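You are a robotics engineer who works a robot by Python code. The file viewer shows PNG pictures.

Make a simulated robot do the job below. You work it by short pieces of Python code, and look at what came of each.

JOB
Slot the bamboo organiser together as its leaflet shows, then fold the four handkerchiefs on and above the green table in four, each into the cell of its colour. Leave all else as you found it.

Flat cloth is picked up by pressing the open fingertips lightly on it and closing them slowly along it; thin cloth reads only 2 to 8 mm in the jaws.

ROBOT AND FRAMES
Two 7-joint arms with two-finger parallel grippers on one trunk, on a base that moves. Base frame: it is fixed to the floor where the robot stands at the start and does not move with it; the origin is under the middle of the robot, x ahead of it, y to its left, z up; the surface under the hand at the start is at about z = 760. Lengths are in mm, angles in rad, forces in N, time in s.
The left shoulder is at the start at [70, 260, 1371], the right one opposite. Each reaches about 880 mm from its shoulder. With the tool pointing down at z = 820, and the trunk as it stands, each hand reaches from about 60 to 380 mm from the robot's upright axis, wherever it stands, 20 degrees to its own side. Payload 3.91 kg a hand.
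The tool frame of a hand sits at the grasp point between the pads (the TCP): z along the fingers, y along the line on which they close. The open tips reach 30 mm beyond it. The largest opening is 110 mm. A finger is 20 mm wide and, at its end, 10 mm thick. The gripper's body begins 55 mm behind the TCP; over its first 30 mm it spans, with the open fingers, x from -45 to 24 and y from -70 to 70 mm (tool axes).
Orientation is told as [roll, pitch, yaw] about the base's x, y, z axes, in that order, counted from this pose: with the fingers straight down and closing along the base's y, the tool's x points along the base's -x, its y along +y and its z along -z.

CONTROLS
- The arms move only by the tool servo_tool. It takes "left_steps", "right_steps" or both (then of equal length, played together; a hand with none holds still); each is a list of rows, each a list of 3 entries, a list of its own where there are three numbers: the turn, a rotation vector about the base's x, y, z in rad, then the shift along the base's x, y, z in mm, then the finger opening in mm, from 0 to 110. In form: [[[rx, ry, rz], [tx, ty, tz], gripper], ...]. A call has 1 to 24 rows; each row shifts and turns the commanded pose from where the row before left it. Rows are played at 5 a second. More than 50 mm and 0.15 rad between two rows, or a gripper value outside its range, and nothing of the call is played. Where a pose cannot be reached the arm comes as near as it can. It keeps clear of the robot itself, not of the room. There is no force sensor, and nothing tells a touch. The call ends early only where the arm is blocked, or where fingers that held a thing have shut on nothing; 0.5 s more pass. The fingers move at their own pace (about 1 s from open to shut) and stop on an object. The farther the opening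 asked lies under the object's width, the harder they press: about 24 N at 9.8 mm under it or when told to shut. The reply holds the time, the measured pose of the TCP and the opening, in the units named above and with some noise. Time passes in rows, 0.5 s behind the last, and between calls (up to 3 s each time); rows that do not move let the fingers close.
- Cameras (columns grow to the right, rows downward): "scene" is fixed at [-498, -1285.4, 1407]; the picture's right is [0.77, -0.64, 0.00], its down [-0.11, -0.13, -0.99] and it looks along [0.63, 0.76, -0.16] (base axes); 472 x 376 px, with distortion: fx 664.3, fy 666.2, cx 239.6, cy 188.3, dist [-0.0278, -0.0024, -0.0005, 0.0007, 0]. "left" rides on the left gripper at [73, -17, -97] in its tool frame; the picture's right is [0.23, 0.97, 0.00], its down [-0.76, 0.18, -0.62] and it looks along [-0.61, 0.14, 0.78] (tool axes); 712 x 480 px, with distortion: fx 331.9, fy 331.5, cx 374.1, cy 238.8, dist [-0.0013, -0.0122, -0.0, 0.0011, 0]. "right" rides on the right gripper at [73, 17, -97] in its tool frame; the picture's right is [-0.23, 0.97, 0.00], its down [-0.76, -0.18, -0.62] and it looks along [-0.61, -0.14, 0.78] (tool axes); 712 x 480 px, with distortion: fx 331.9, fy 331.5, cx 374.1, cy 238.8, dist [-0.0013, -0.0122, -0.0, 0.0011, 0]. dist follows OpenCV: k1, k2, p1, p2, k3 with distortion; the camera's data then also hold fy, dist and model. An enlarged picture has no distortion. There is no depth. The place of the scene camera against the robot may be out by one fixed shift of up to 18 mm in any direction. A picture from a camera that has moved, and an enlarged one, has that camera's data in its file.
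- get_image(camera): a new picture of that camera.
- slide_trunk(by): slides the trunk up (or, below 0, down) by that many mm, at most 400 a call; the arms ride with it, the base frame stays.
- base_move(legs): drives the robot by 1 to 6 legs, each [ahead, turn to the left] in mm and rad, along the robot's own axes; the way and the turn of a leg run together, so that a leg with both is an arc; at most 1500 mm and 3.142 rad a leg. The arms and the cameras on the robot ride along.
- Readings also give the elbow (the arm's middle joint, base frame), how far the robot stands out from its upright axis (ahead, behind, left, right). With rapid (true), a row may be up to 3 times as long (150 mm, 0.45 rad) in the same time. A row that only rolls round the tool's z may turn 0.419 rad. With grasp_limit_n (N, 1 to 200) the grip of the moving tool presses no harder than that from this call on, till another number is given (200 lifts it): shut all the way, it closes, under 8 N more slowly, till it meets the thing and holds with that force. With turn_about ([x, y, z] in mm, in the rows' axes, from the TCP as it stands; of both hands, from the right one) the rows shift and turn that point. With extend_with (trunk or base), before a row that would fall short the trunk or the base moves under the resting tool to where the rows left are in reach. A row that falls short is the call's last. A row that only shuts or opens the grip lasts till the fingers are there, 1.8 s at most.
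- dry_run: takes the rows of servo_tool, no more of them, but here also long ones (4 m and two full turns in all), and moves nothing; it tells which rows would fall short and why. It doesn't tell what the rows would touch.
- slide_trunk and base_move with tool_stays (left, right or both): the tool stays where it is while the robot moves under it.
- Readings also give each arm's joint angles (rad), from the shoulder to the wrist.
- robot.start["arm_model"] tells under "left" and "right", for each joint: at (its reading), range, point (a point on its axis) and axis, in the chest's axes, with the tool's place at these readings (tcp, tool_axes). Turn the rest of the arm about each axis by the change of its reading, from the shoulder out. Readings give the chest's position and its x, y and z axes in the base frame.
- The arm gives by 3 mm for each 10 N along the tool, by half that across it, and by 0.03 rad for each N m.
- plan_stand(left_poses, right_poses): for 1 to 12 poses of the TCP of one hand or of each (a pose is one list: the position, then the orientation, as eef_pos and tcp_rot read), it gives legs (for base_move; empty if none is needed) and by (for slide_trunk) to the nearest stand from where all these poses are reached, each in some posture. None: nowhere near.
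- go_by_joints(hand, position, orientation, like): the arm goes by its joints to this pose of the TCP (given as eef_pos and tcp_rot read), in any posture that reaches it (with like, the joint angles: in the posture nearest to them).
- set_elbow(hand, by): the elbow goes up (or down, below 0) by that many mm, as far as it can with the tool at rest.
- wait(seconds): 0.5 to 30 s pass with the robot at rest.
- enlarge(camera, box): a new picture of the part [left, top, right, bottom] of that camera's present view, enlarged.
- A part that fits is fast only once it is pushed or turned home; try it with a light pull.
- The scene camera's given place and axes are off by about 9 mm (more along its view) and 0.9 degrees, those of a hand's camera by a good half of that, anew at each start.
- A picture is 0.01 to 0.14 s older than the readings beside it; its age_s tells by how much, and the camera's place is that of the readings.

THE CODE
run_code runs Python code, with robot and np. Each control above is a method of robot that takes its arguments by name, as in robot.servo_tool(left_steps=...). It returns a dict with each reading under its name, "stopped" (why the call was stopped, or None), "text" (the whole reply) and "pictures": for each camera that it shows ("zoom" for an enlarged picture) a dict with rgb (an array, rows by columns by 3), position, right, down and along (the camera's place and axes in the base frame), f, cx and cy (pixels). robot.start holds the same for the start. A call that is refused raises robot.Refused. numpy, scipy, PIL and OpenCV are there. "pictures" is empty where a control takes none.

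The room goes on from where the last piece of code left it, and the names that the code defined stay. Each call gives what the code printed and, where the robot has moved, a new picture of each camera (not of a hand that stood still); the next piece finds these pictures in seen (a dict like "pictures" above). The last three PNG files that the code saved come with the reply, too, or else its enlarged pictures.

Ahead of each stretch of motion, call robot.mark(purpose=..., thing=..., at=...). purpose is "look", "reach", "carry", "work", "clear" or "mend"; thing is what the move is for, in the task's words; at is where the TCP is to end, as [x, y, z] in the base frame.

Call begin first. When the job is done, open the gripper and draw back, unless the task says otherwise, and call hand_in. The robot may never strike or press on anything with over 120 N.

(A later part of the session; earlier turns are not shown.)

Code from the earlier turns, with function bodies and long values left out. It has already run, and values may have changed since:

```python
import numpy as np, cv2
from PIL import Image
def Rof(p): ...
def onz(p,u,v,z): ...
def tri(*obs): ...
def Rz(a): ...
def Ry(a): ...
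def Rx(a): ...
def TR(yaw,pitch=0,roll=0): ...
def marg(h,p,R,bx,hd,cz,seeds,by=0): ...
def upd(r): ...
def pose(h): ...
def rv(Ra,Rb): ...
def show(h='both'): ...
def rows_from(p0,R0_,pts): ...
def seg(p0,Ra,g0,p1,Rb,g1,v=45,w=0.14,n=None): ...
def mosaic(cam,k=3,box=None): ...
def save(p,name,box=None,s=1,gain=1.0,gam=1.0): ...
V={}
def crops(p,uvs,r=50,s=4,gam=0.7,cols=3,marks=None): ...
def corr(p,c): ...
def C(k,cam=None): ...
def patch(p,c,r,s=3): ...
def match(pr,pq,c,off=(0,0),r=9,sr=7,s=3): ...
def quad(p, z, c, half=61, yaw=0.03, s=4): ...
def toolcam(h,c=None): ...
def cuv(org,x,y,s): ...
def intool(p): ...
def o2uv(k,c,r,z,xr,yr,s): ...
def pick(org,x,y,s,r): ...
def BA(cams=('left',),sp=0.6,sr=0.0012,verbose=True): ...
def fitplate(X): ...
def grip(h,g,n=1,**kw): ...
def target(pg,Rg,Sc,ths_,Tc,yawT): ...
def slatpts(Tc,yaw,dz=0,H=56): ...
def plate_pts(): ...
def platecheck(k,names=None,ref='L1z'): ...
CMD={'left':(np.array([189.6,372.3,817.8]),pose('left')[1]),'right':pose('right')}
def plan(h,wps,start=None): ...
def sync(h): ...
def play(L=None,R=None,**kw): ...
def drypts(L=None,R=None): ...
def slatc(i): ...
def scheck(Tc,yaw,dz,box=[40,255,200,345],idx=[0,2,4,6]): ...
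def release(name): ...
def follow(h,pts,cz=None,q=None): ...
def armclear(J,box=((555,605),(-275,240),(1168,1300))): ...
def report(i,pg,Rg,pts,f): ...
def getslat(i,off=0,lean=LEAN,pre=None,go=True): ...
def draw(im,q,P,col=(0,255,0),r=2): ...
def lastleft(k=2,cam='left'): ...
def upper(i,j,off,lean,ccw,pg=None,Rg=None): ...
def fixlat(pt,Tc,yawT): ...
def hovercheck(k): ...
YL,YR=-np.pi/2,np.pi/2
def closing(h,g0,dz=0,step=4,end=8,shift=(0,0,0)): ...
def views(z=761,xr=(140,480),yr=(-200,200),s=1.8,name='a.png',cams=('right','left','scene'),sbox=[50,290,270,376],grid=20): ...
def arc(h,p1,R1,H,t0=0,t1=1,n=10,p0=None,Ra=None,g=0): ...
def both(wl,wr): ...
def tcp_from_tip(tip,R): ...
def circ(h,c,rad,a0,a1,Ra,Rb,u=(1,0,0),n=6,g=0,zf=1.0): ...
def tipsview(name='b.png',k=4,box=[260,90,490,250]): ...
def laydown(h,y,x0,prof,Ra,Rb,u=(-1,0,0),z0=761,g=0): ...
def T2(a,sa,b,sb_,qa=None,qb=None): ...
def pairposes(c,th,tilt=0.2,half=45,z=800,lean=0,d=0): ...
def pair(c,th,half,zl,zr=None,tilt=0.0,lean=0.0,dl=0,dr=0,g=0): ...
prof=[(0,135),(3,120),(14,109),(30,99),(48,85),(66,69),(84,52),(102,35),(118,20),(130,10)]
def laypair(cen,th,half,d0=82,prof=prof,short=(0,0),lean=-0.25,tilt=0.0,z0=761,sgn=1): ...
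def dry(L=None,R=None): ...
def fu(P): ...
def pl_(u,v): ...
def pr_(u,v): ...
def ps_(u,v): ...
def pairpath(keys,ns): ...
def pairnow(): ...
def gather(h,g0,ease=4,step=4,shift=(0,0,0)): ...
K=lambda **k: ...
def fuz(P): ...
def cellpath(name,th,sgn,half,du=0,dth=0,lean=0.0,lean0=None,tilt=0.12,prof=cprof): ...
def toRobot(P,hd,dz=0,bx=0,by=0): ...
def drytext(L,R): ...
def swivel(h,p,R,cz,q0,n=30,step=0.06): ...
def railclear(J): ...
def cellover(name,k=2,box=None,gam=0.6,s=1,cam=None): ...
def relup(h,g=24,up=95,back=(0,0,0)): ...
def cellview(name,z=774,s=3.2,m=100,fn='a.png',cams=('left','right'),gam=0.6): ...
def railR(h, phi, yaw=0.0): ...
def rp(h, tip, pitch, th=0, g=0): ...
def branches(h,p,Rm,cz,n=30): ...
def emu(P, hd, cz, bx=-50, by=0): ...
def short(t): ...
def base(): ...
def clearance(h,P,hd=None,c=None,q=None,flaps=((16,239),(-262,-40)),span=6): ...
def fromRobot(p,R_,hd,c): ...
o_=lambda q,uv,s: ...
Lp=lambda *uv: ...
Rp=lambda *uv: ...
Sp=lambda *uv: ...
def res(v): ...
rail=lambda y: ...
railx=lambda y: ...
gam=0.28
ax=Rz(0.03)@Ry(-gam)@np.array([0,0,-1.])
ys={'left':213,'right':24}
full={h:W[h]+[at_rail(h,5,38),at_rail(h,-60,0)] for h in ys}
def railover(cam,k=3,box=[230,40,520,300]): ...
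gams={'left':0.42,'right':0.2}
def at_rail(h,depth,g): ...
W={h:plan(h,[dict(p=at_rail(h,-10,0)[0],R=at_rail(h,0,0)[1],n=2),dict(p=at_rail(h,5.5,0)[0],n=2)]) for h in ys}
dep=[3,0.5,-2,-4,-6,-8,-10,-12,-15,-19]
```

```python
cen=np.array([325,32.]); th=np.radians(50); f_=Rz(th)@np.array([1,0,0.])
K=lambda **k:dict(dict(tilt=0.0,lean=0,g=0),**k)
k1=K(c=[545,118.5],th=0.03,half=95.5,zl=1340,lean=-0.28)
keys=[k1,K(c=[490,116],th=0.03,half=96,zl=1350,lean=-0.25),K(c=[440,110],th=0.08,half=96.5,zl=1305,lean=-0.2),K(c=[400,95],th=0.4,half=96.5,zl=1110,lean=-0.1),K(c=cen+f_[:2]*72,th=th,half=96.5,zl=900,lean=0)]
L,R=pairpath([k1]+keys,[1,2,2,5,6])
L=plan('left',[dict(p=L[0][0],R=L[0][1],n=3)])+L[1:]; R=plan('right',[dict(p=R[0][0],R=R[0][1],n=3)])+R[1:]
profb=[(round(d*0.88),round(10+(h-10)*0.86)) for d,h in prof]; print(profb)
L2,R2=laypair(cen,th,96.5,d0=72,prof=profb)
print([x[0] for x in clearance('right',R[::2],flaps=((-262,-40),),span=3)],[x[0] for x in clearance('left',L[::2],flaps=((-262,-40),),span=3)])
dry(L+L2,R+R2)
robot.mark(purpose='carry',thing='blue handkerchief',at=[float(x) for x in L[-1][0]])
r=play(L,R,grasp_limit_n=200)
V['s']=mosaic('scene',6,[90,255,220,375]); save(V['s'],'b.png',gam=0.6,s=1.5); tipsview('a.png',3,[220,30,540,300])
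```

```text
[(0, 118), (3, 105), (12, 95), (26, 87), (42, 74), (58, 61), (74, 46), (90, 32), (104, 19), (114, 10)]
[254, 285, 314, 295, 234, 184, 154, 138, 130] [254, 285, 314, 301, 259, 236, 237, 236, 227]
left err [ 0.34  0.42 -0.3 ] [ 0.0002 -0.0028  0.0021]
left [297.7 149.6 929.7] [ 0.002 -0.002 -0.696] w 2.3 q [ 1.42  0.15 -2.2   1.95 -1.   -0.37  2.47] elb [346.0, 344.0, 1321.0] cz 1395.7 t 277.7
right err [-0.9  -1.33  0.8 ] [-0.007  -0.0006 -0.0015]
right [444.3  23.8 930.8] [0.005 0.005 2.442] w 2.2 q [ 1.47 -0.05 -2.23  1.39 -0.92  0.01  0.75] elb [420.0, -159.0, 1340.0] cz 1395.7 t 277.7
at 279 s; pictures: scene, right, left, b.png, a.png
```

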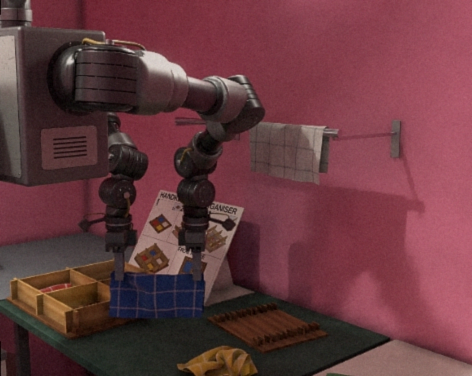

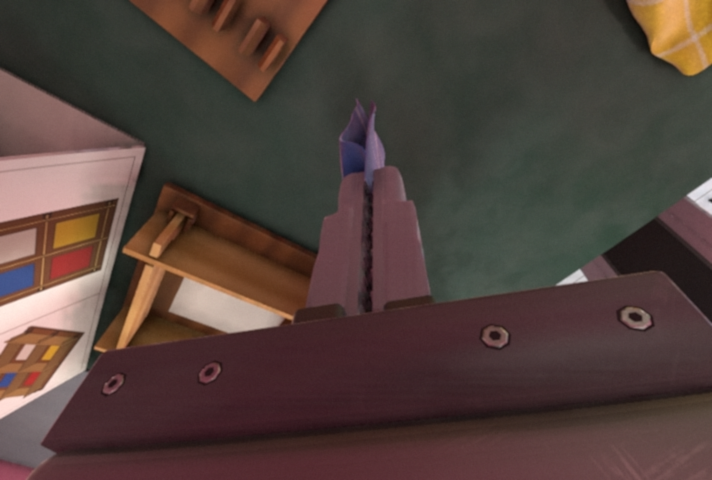

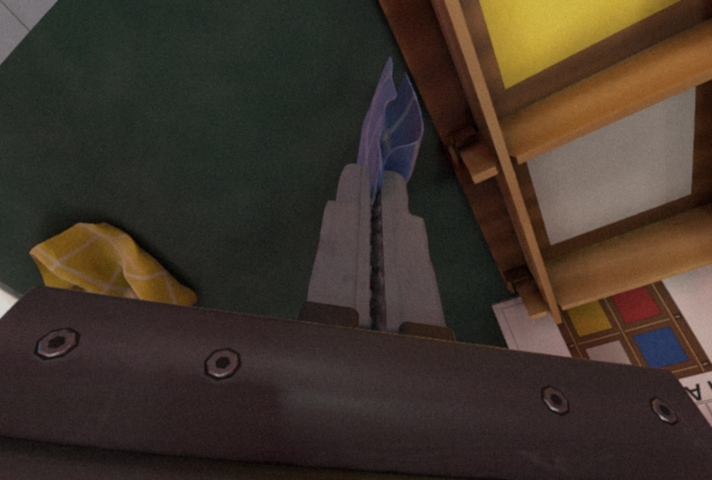

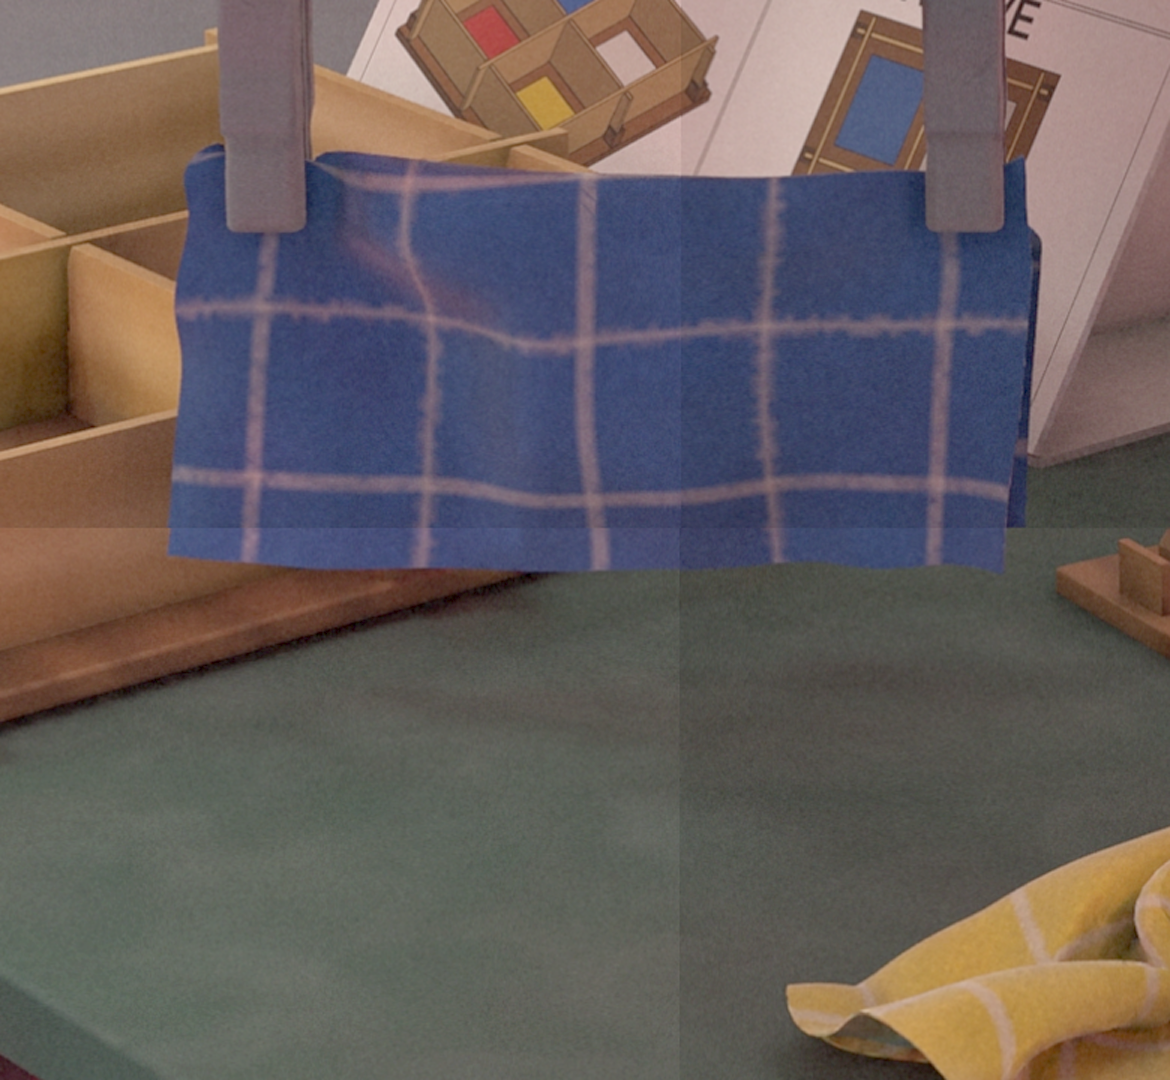

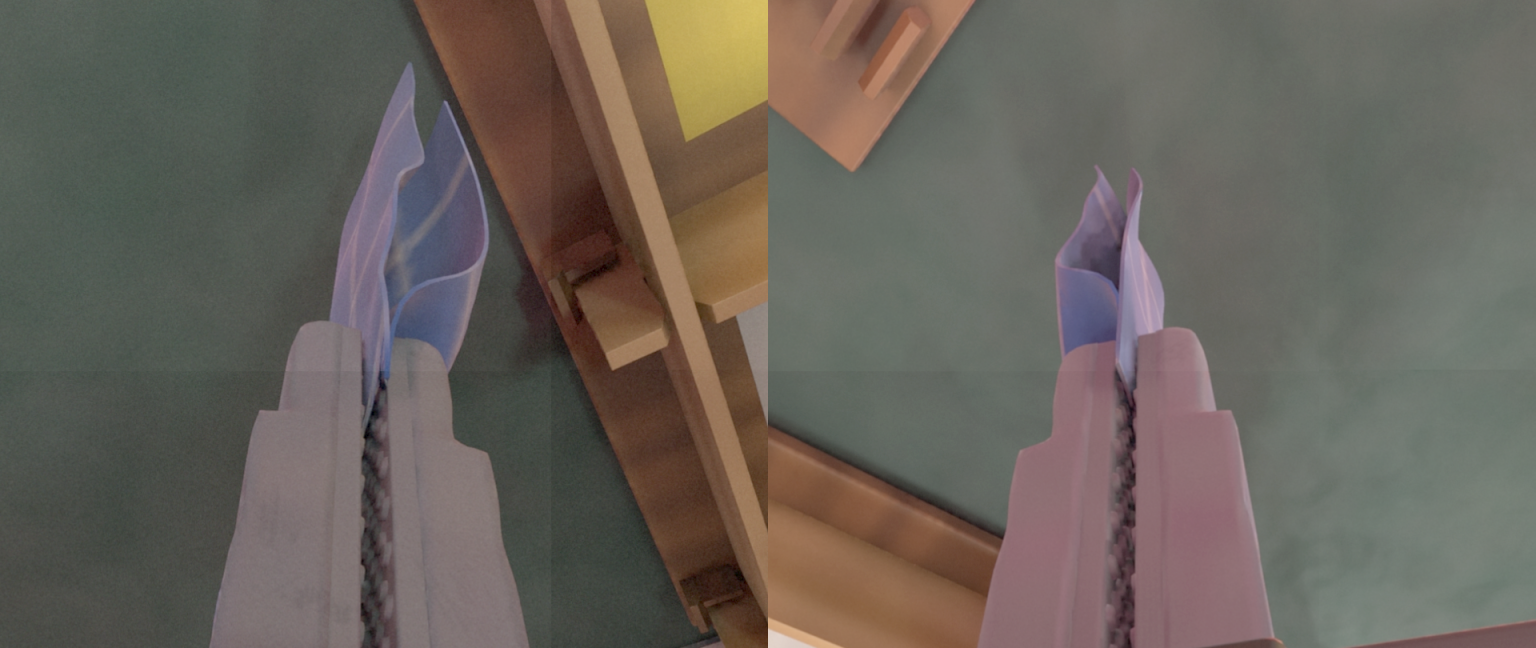

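```python
robot.mark(purpose='work',thing='blue handkerchief',at=[float(x) for x in L2[-1][0]])
dry(L2,R2); r=play(L2,R2)
V['lz']=mosaic('left',3,[200,40,660,345]); V['rz']=mosaic('right',3,[100,40,500,330])
save(np.hstack([V['lz']['rgb'][:870],V['rz']['rgb'][:870]]),'a.png',gam=0.55,s=0.65); save(mosaic('scene',6,[90,290,220,375]),'b.png',gam=0.6,s=1.6)
```

```text
left err [ 0.39  0.93 -0.47] [-0.0056  0.0073 -0.0019]
left [219.7  57.1 799.6] [ 0.241  0.002 -0.7  ] w 2.3 q [ 0.94 -0.21 -2.23  1.49 -1.28 -0.71  2.63] elb [278.0, 197.0, 1166.0] cz 1396.5 t 281.9
right err [-1.16 -0.61  1.23] [-0.0028 -0.0002 -0.0035]
right [366.  -68.5 801.3] [-0.248  0.002  2.44 ] w 2.2 q [ 1.07  0.33 -2.16  1.61 -0.55 -0.6   0.36] elb [380.0, -308.0, 1205.0] cz 1396.5 t 281.9
at 282 s; pictures: scene, right, left, a.png, b.png
```

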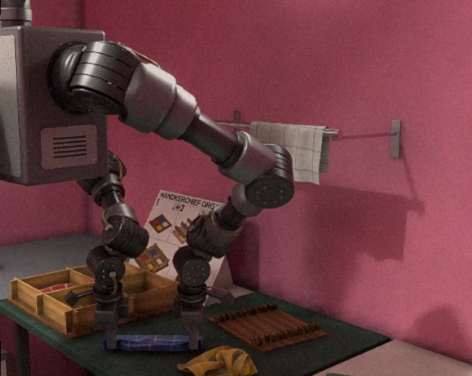

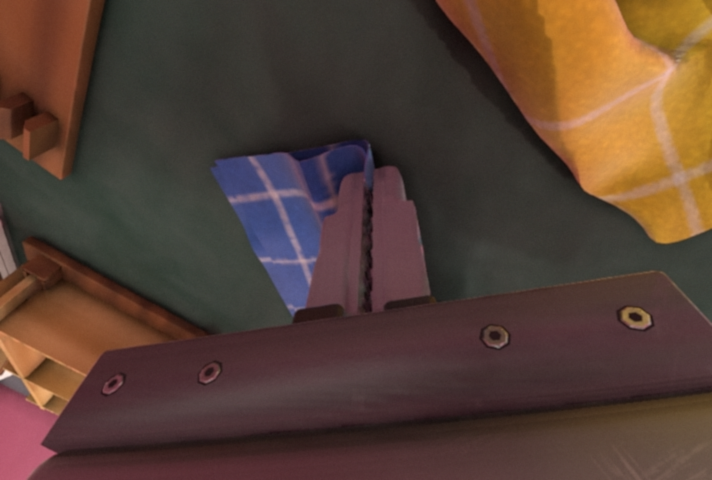

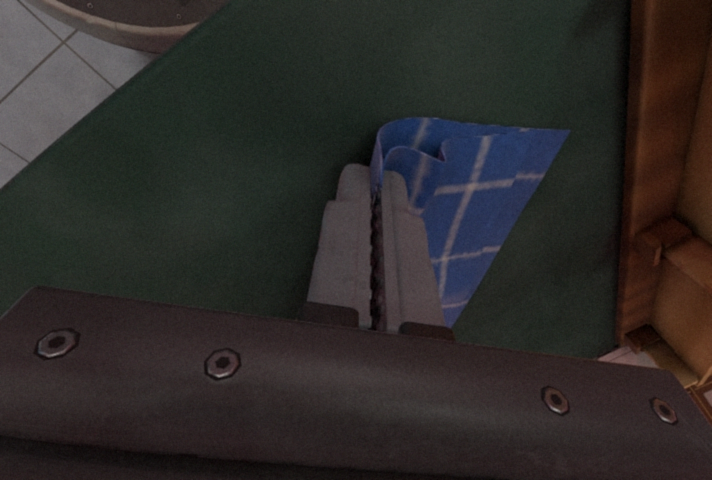

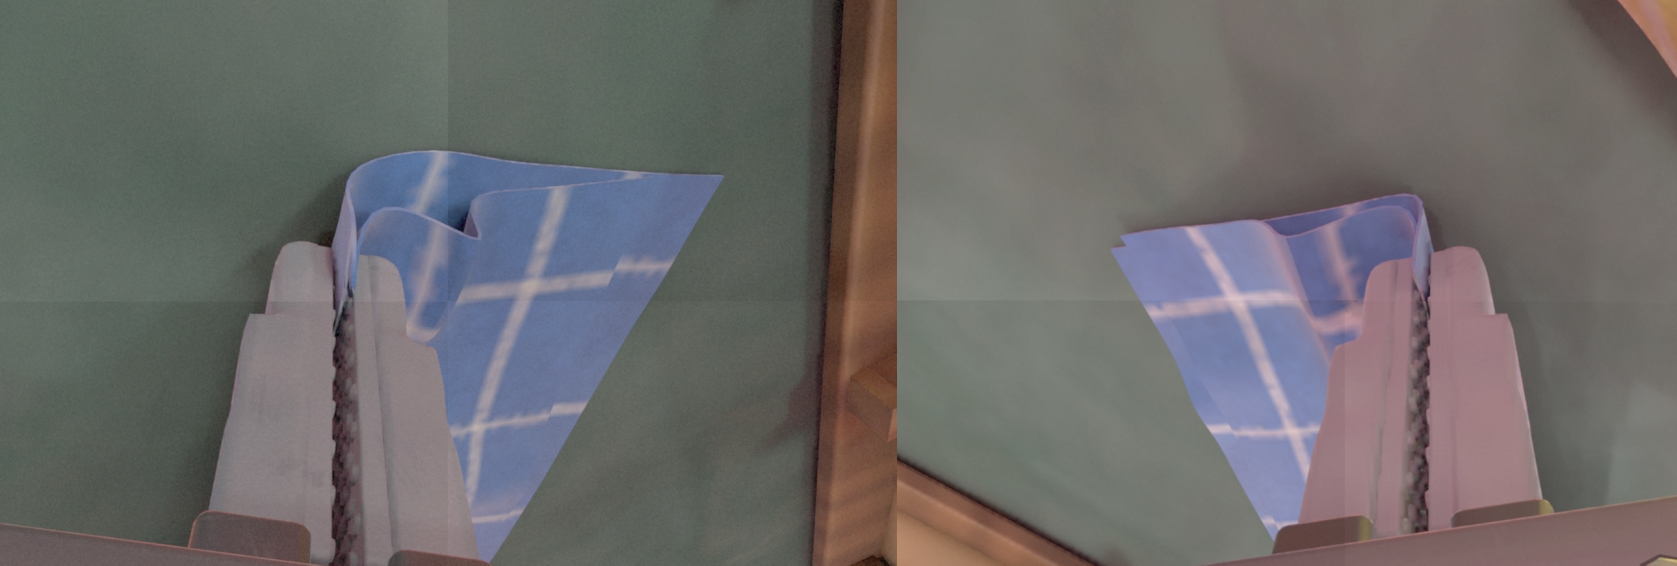

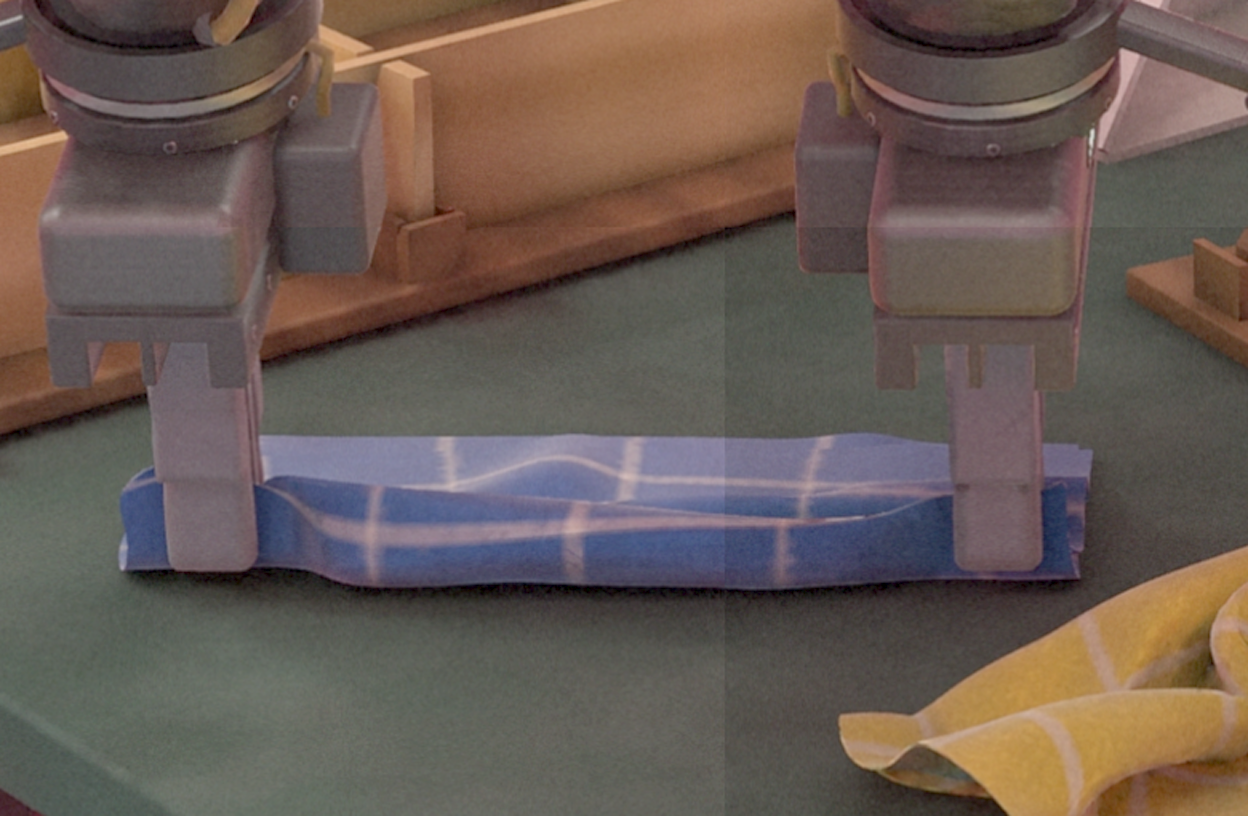

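```python
robot.mark(purpose='work',thing='blue handkerchief',at=[245,78,794])
d_end=72-profb[-1][0]
L=[];R=[]
for i,(g,zz,le) in enumerate([(12,768,-0.15),(22,765.5,-0.05),(34,764,0),(46,764,0),(58,764,0),(70,764,0),(74,764,0),(74,765,0),(66,785,0),(56,815,0)]):
    sh=min(27,max(0,(g if i<8 else 74)-12)*0.42)
    l,r_=pair(cen,th,96.5,zz,zz+1,lean=le,dl=d_end+sh,dr=d_end+sh*0.75,g=g); L.append(l); R.append((r_[0],r_[1],min(g,12+(g-12)*0.75)))
dry(L,R); r=play(L,R)
views(z=764,xr=(170,470),yr=(-130,190),s=1.9,sbox=[80,295,220,376]); save(V['cscene'],'b.png',gam=0.6,s=1.8)
```

```text
left err [ 0.18  0.8  -0.7 ] [-0.0058  0.0009 -0.0039]
left [241.   82.6 844.3] [-0.005 -0.003 -0.702] w 56.4 q [ 1.05  0.05 -2.05  1.73 -1.15 -0.59  2.4 ] elb [303.0, 299.0, 1194.0] cz 1395.2 t 285.0
right err [-2.18 -0.06  0.6 ] [ 0.      0.     -0.0015]
right [382.3 -47.3 846.6] [0.    0.    2.442] w 44.5 q [ 1.18  0.18 -2.05  1.51 -1.   -0.35  0.59] elb [402.0, -246.0, 1238.0] cz 1395.2 t 285.0
at 285 s; pictures: scene, right, left, a.png, b.png
```

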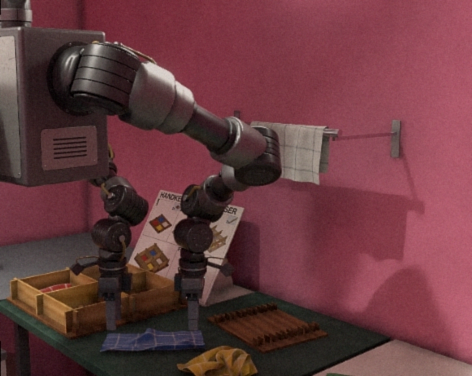

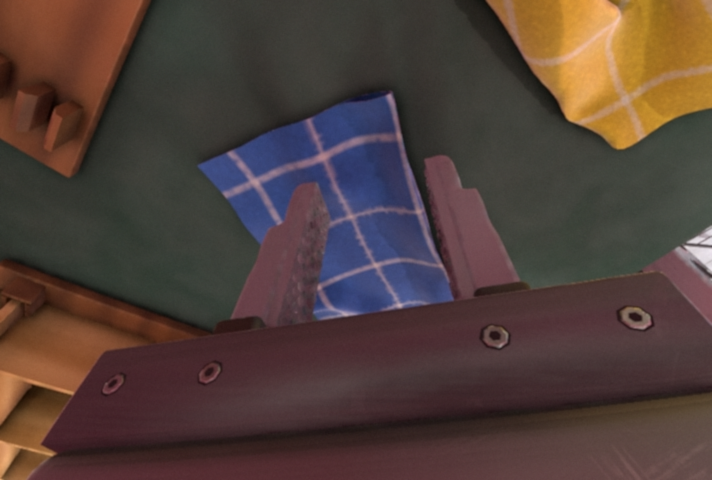

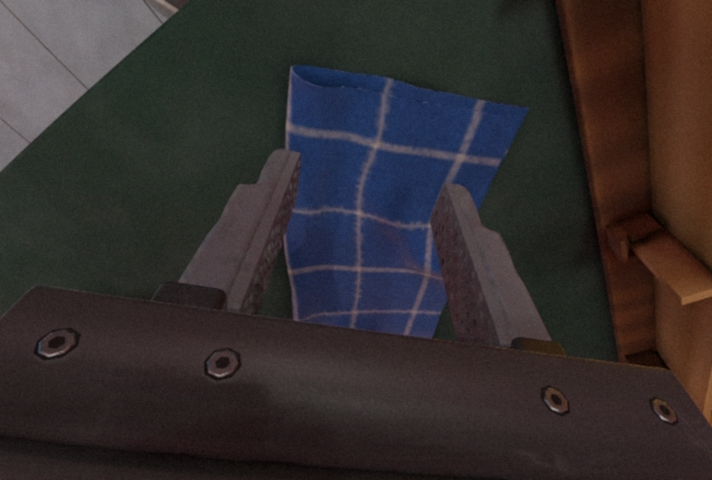

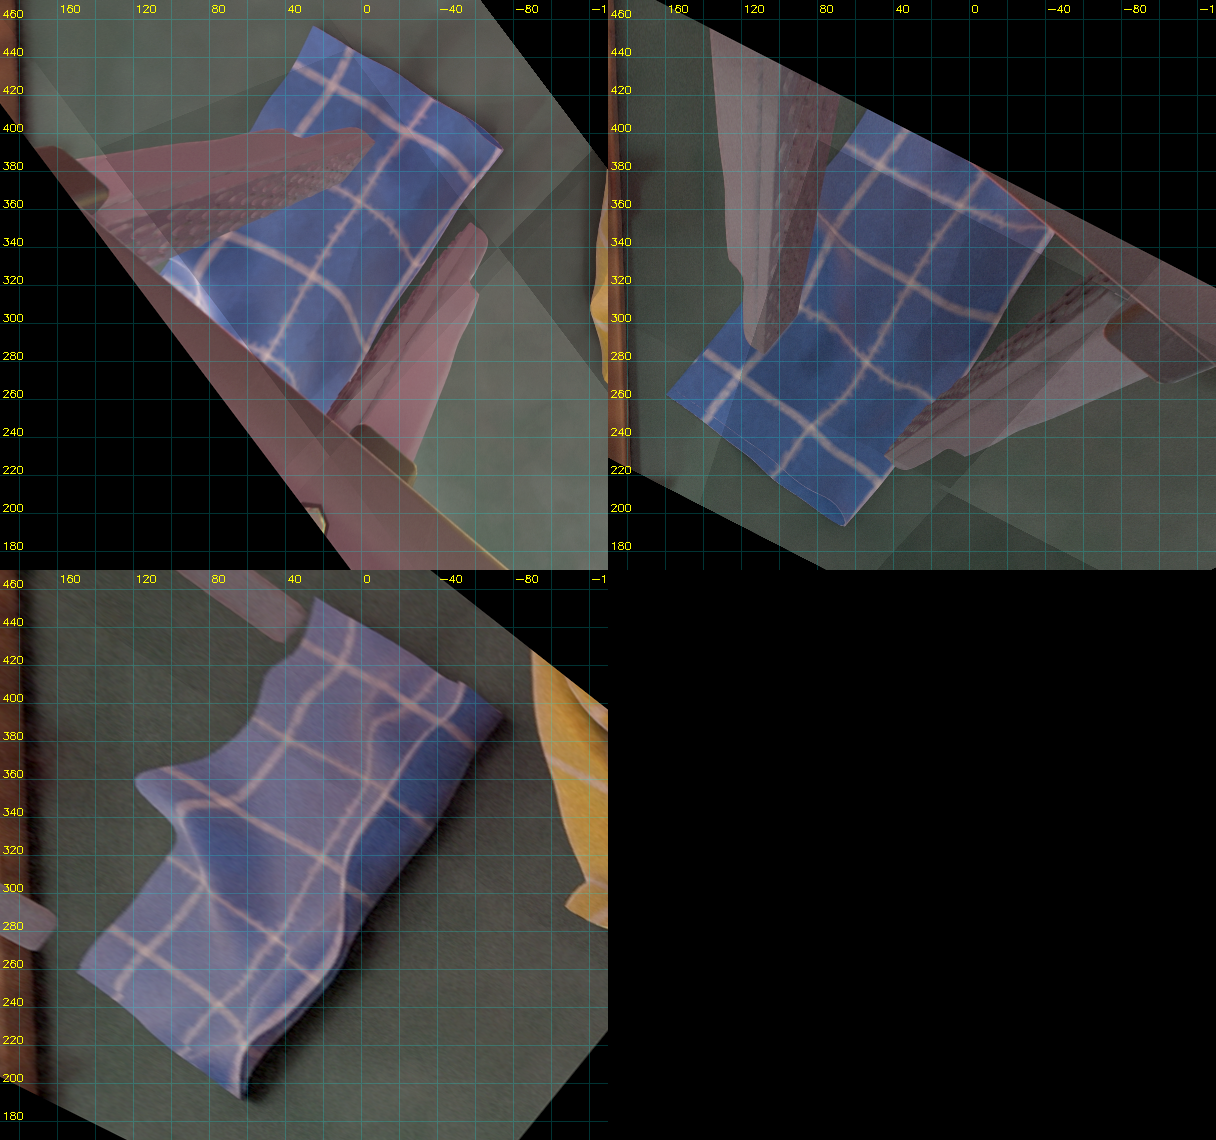

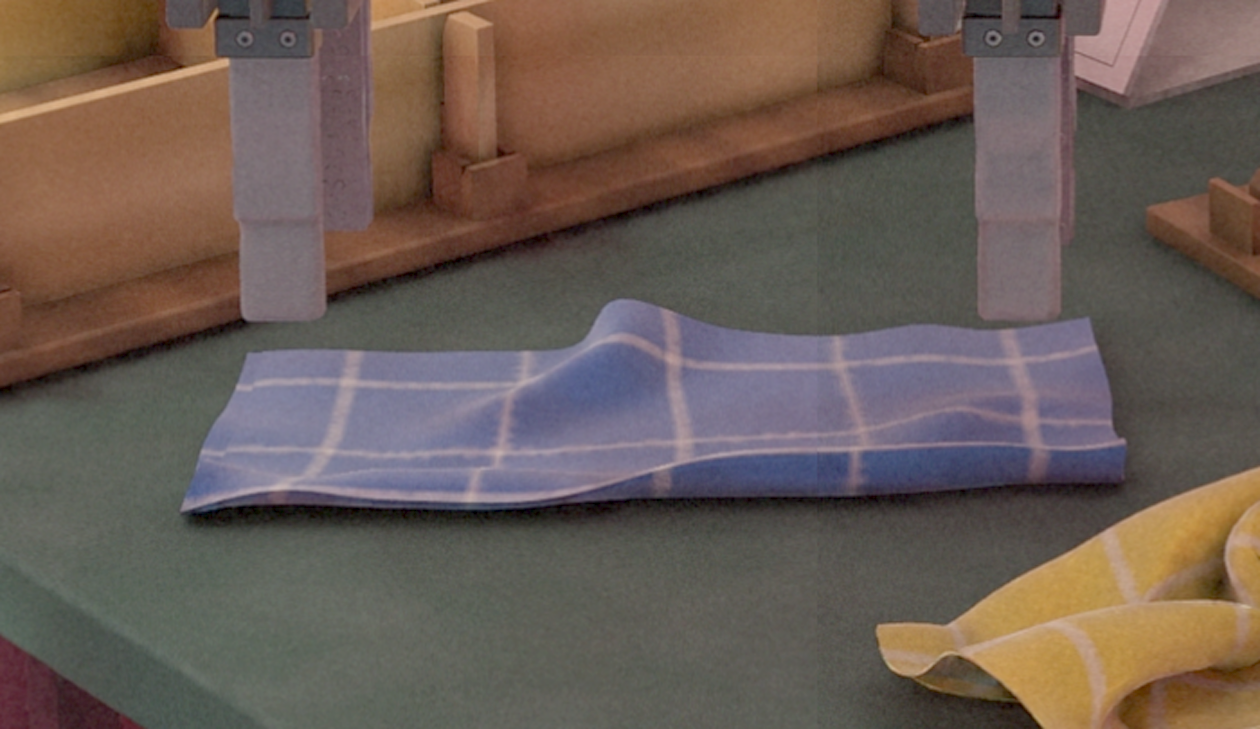

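```python
ql=C('cleft');qr=C('cright');qs_=C('cscene')
Lq=lambda u,v:(ql,(u+.5)*3-.5,(v+.5)*3-.5); Rq=lambda u,v:(qr,(u+.5)*3-.5,(v+.5)*3-.5); Sq=lambda u,v:(qs_,u/1.8,v/1.8)
save(V['cleft'],'a.png',box=[780,150,1620,1020],gam=0.5,s=1.2); save(V['cright'],'b.png',box=[570,240,1410,990],gam=0.6,s=1.2)
```

```text
at 285 s; pictures: a.png, b.png
```

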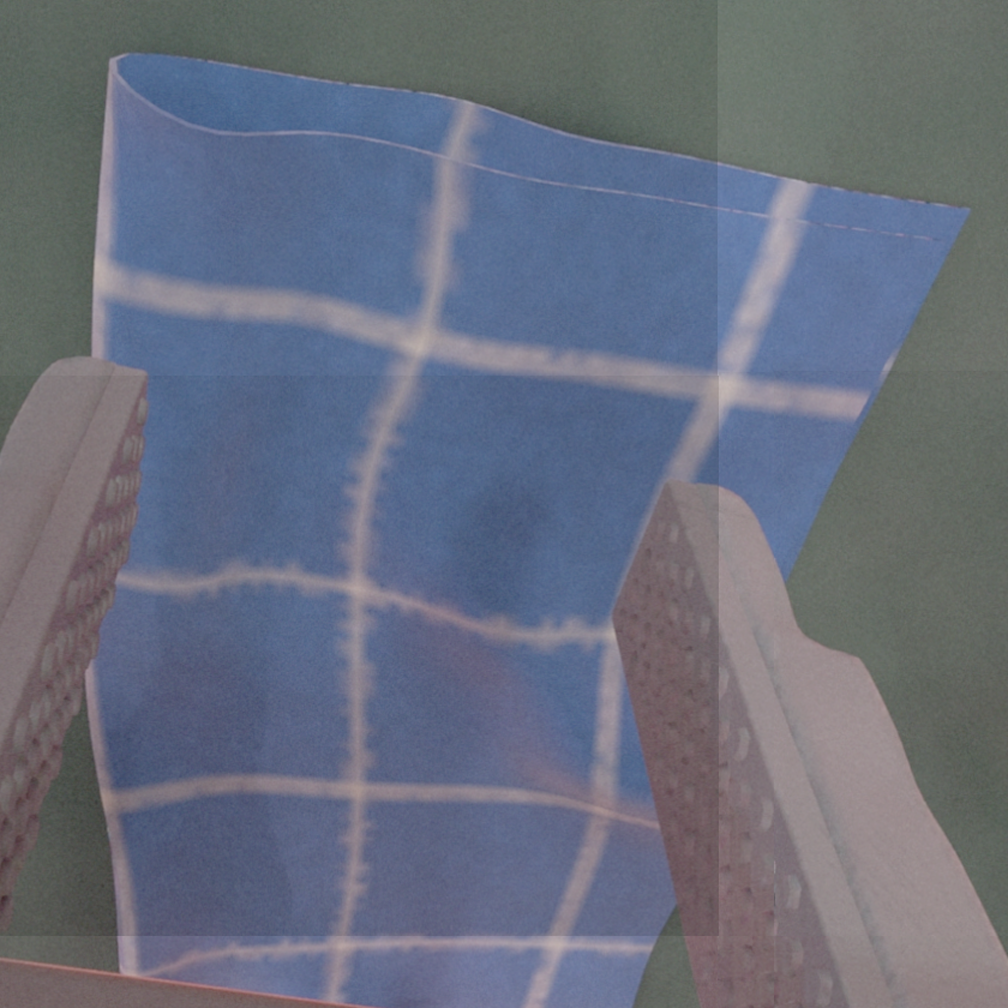

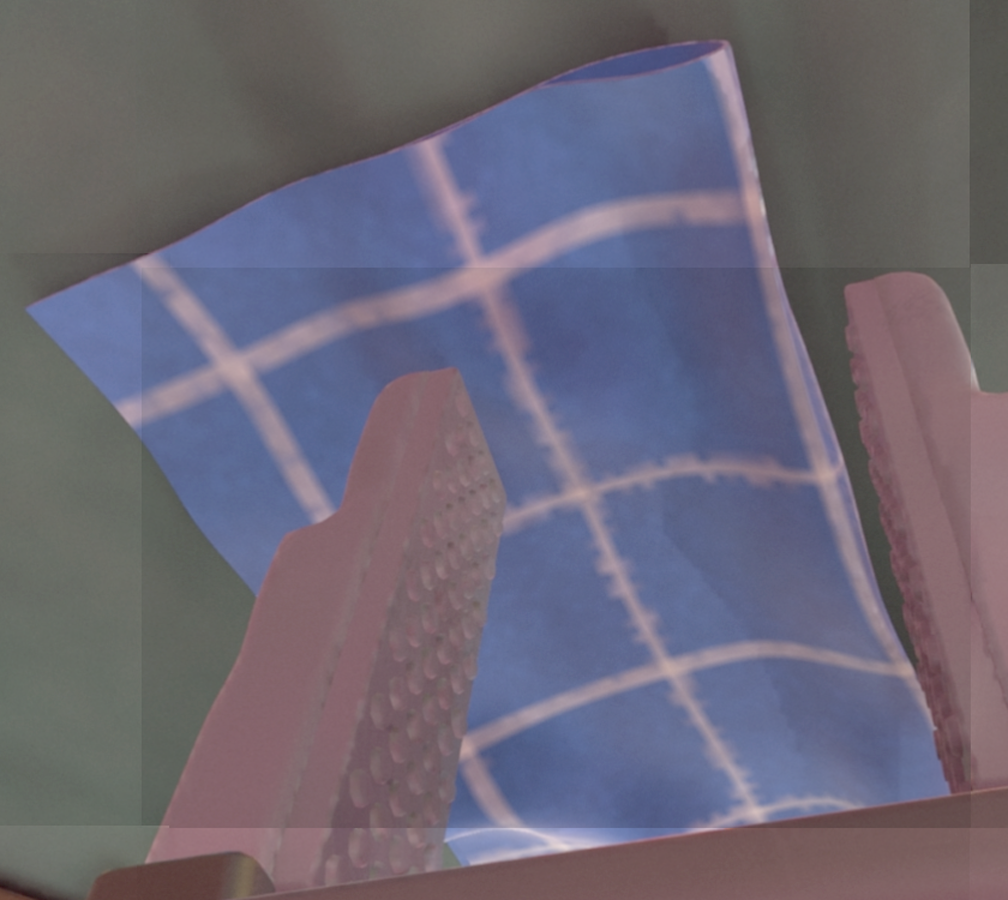

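```python
Lq=lambda u,v:(ql,780+u/1.2,150+v/1.2); Rq=lambda u,v:(qr,570+u/1.2,240+v/1.2)
f_=Rz(th)@np.array([1,0,0.]); u_=Rz(th)@np.array([0,1,0.])
def fu(P): d=np.array(P)-[cen[0],cen[1],0]; return np.round([d@f_,d@u_,P[2]],1)
for n,o in [('c125',(Lq(110,800),Rq(910,668),Sq(688,462))),('50x125',(Lq(357,792),Rq(672,668),Sq(682,440))),('100x125',(Lq(600,810),Rq(468,748),Sq(675,360))),
            ('50x75',(Lq(358,590),Rq(757,815))),('100x75',(Lq(612,634),Sq(520,385))),('100x175',(Lq(553,943),Sq(843,366))),('50x175',(Lq(340,943),Rq(585,492))),('edge175',(Lq(648,946),Sq(835,337))),('c175',(Rq(825,475),Sq(857,450)))]:
    P,e=tri(*o); print(n,fu(P),e)
for n,o,z in [('Lcrease',Lq(112,60),767),('Lcorner',Lq(945,240),762),('Lcorner b',Lq(970,208),761),('Rcrease',Rq(725,42),772),('Rcorner',Rq(27,307),763),('edge75',Sq(527,352),762)]:
    print(n,fu(onz(*o,z)))
```

```text
c125 [-50.1  -5.2 773.4] [2.5, 2.6, 3.2]
50x125 [ -3.5  -1.  760.8] [1.1, 0.8, 0.4]
100x125 [ 43.8   7.9 764.5] [1.1, 1.1, 0.8]
50x75 [-12.6  47.4 761.9] [0.7, 0.7]
100x75 [ 34.   48.2 761. ] [0.7, 0.7]
100x175 [ 49.9 -38.9 760.3] [0.2, 0.2]
50x175 [  2.1 -48.1 761.5] [0.7, 0.7]
edge175 [ 70.9 -34.6 760.6] [0.3, 0.3]
c175 [-42.  -51.5 774.4] [0.5, 0.5]
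Lcrease [-58.1 123.2 767. ]
Lcorner [ 57.4 124.7 762. ]
Lcorner b [ 59.1 129.3 761. ]
Rcrease [ -38.9 -121.6  772. ]
Rcorner [  79.8 -104.9  763. ]
edge75 [ 53.9  49.9 762. ]
at 285 s; pictures: none, as the robot has not moved
```

```python
def P_(f,u): return cen+f_[:2]*f+u_[:2]*u
pL=P_(46,6); pR=P_(-37,-3.5); c2=(pL+pR)/2; d=pL-pR; th2=np.arctan2(-d[0],d[1]); h2=np.linalg.norm(d)/2; print(np.degrees(th2),h2)
c0,t0,h0,zl,zr=pairnow(); print(c0,np.degrees(t0),h0)
for tl in (0.12,0.14,0.16,0.18,0.2):
    K=lambda **k:dict(dict(tilt=tl,lean=0,g=50),**k)
    keys=[K(c=c0,th=th,half=h0,zl=815,tilt=0,g=50),K(c=c2,th=0.1,half=60,zl=808,tilt=0.1),K(c=c2,th=th2,half=h2,zl=790),K(c=c2,th=th2,half=h2,zl=768),K(c=c2,th=th2,half=h2,zl=755.5+10*(tl-0.12))]
    L,R=pairpath(keys,[6,5,1,2])
    try: dry(L,R); break
    except RuntimeError as e: print(tl,e)
else: raise SystemExit
print(tl); TL=tl
robot.mark(purpose='reach',thing='blue handkerchief',at=[float(x) for x in L[-1][0]])
r=play(L,R)
save(mosaic('scene',6,[90,295,220,375]),'b.png',gam=0.6,s=1.6); tipsview('a.png',3,[200,60,560,300])
```

```text
-33.470464001152784 41.770952826096746
[312.65  17.28] 48.068113148195735 96.5548808968247
0.12
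left err [0.45 0.61 7.32] [ 0.0058 -0.0039 -0.004 ]
left [352.4  74.7 792.6] [ 0.    -0.113 -2.159] w 50.3 q [ 1.09 -0.03 -2.17  1.19 -0.81 -0.15  0.54] elb [312.0, 269.0, 1207.0] cz 1396.5 t 288.1
right err [-3.02  0.09  7.02] [ 0.0006 -0.0028 -0.0009]
right [298.9  -1.5 792.3] [-0.002 -0.122  0.986] w 50.2 q [ 0.84  0.18 -1.81  1.49 -0.96 -0.73  1.87] elb [335.0, -253.0, 1138.0] cz 1396.5 t 288.1
at 288 s; pictures: scene, right, left, b.png, a.png
```

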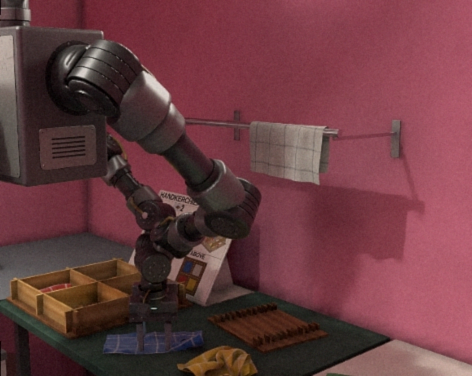

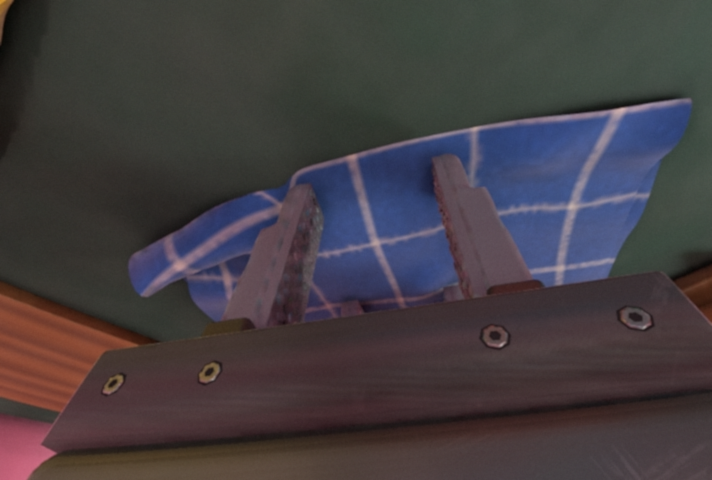

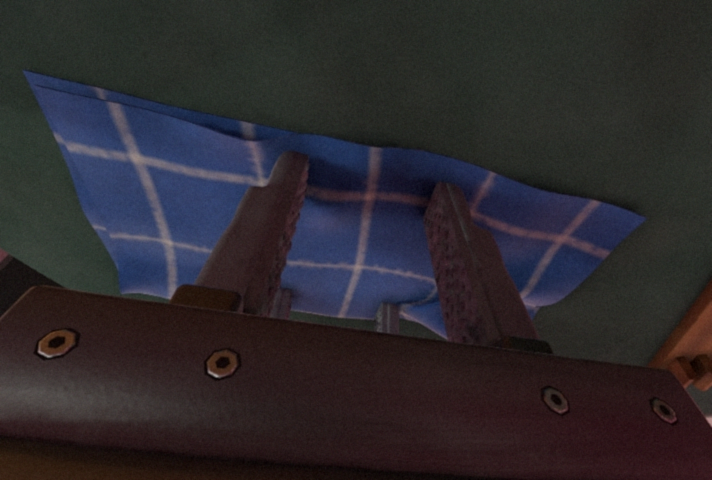

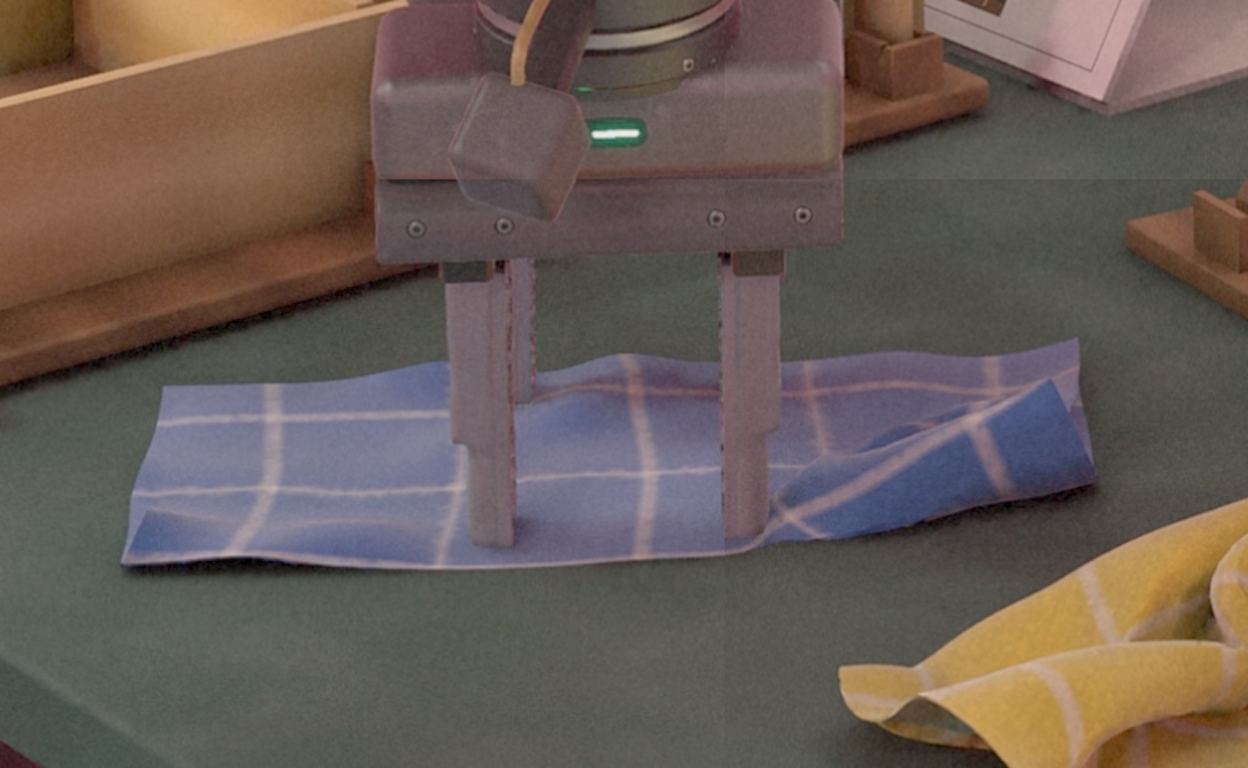

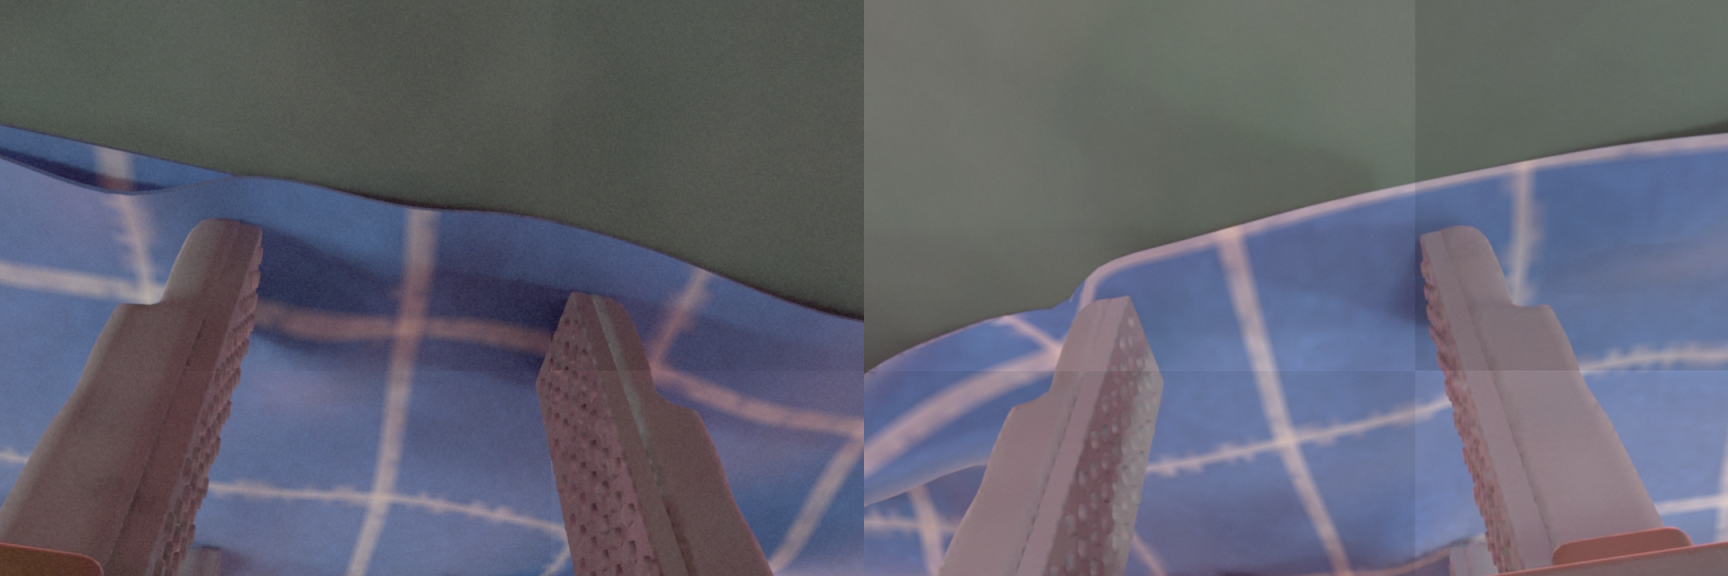

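```python
robot.mark(purpose='mend',thing='blue handkerchief',at=[float(x) for x in CMD['right'][0]])
u2=Rz(th2)@np.array([0,1,0.]); tipR=np.array([pR[0],pR[1],0])
def rpose(du,z,tilt,g=50):
    Rm=Rz(th2)@TR(YR,-tilt); return (tcp_from_tip(tipR+u2*du+[0,0,z],Rm),Rm,g)
R=[rpose(0,772,0.14),rpose(2,788,0.24),rpose(12,790,0.34)]
dry(None,R); r=play(None,R)
save(mosaic('scene',6,[90,295,220,375]),'b.png',gam=0.6,s=1.6); save(mosaic('right',3,[60,60,712,340]),'a.png',gam=0.6,s=0.7)
```

```text
right err [-3.9  -0.07  1.52] [-0.0057  0.0004 -0.0016]
right [301.1   3.  819.8] [-0.003 -0.335  0.986] w 50.5 q [ 0.83  0.31 -1.84  1.71 -0.67 -0.87  1.71] elb [334.0, -303.0, 1141.0] cz 1395.6 t 289.3
at 289 s; pictures: scene, right, b.png, a.png
```

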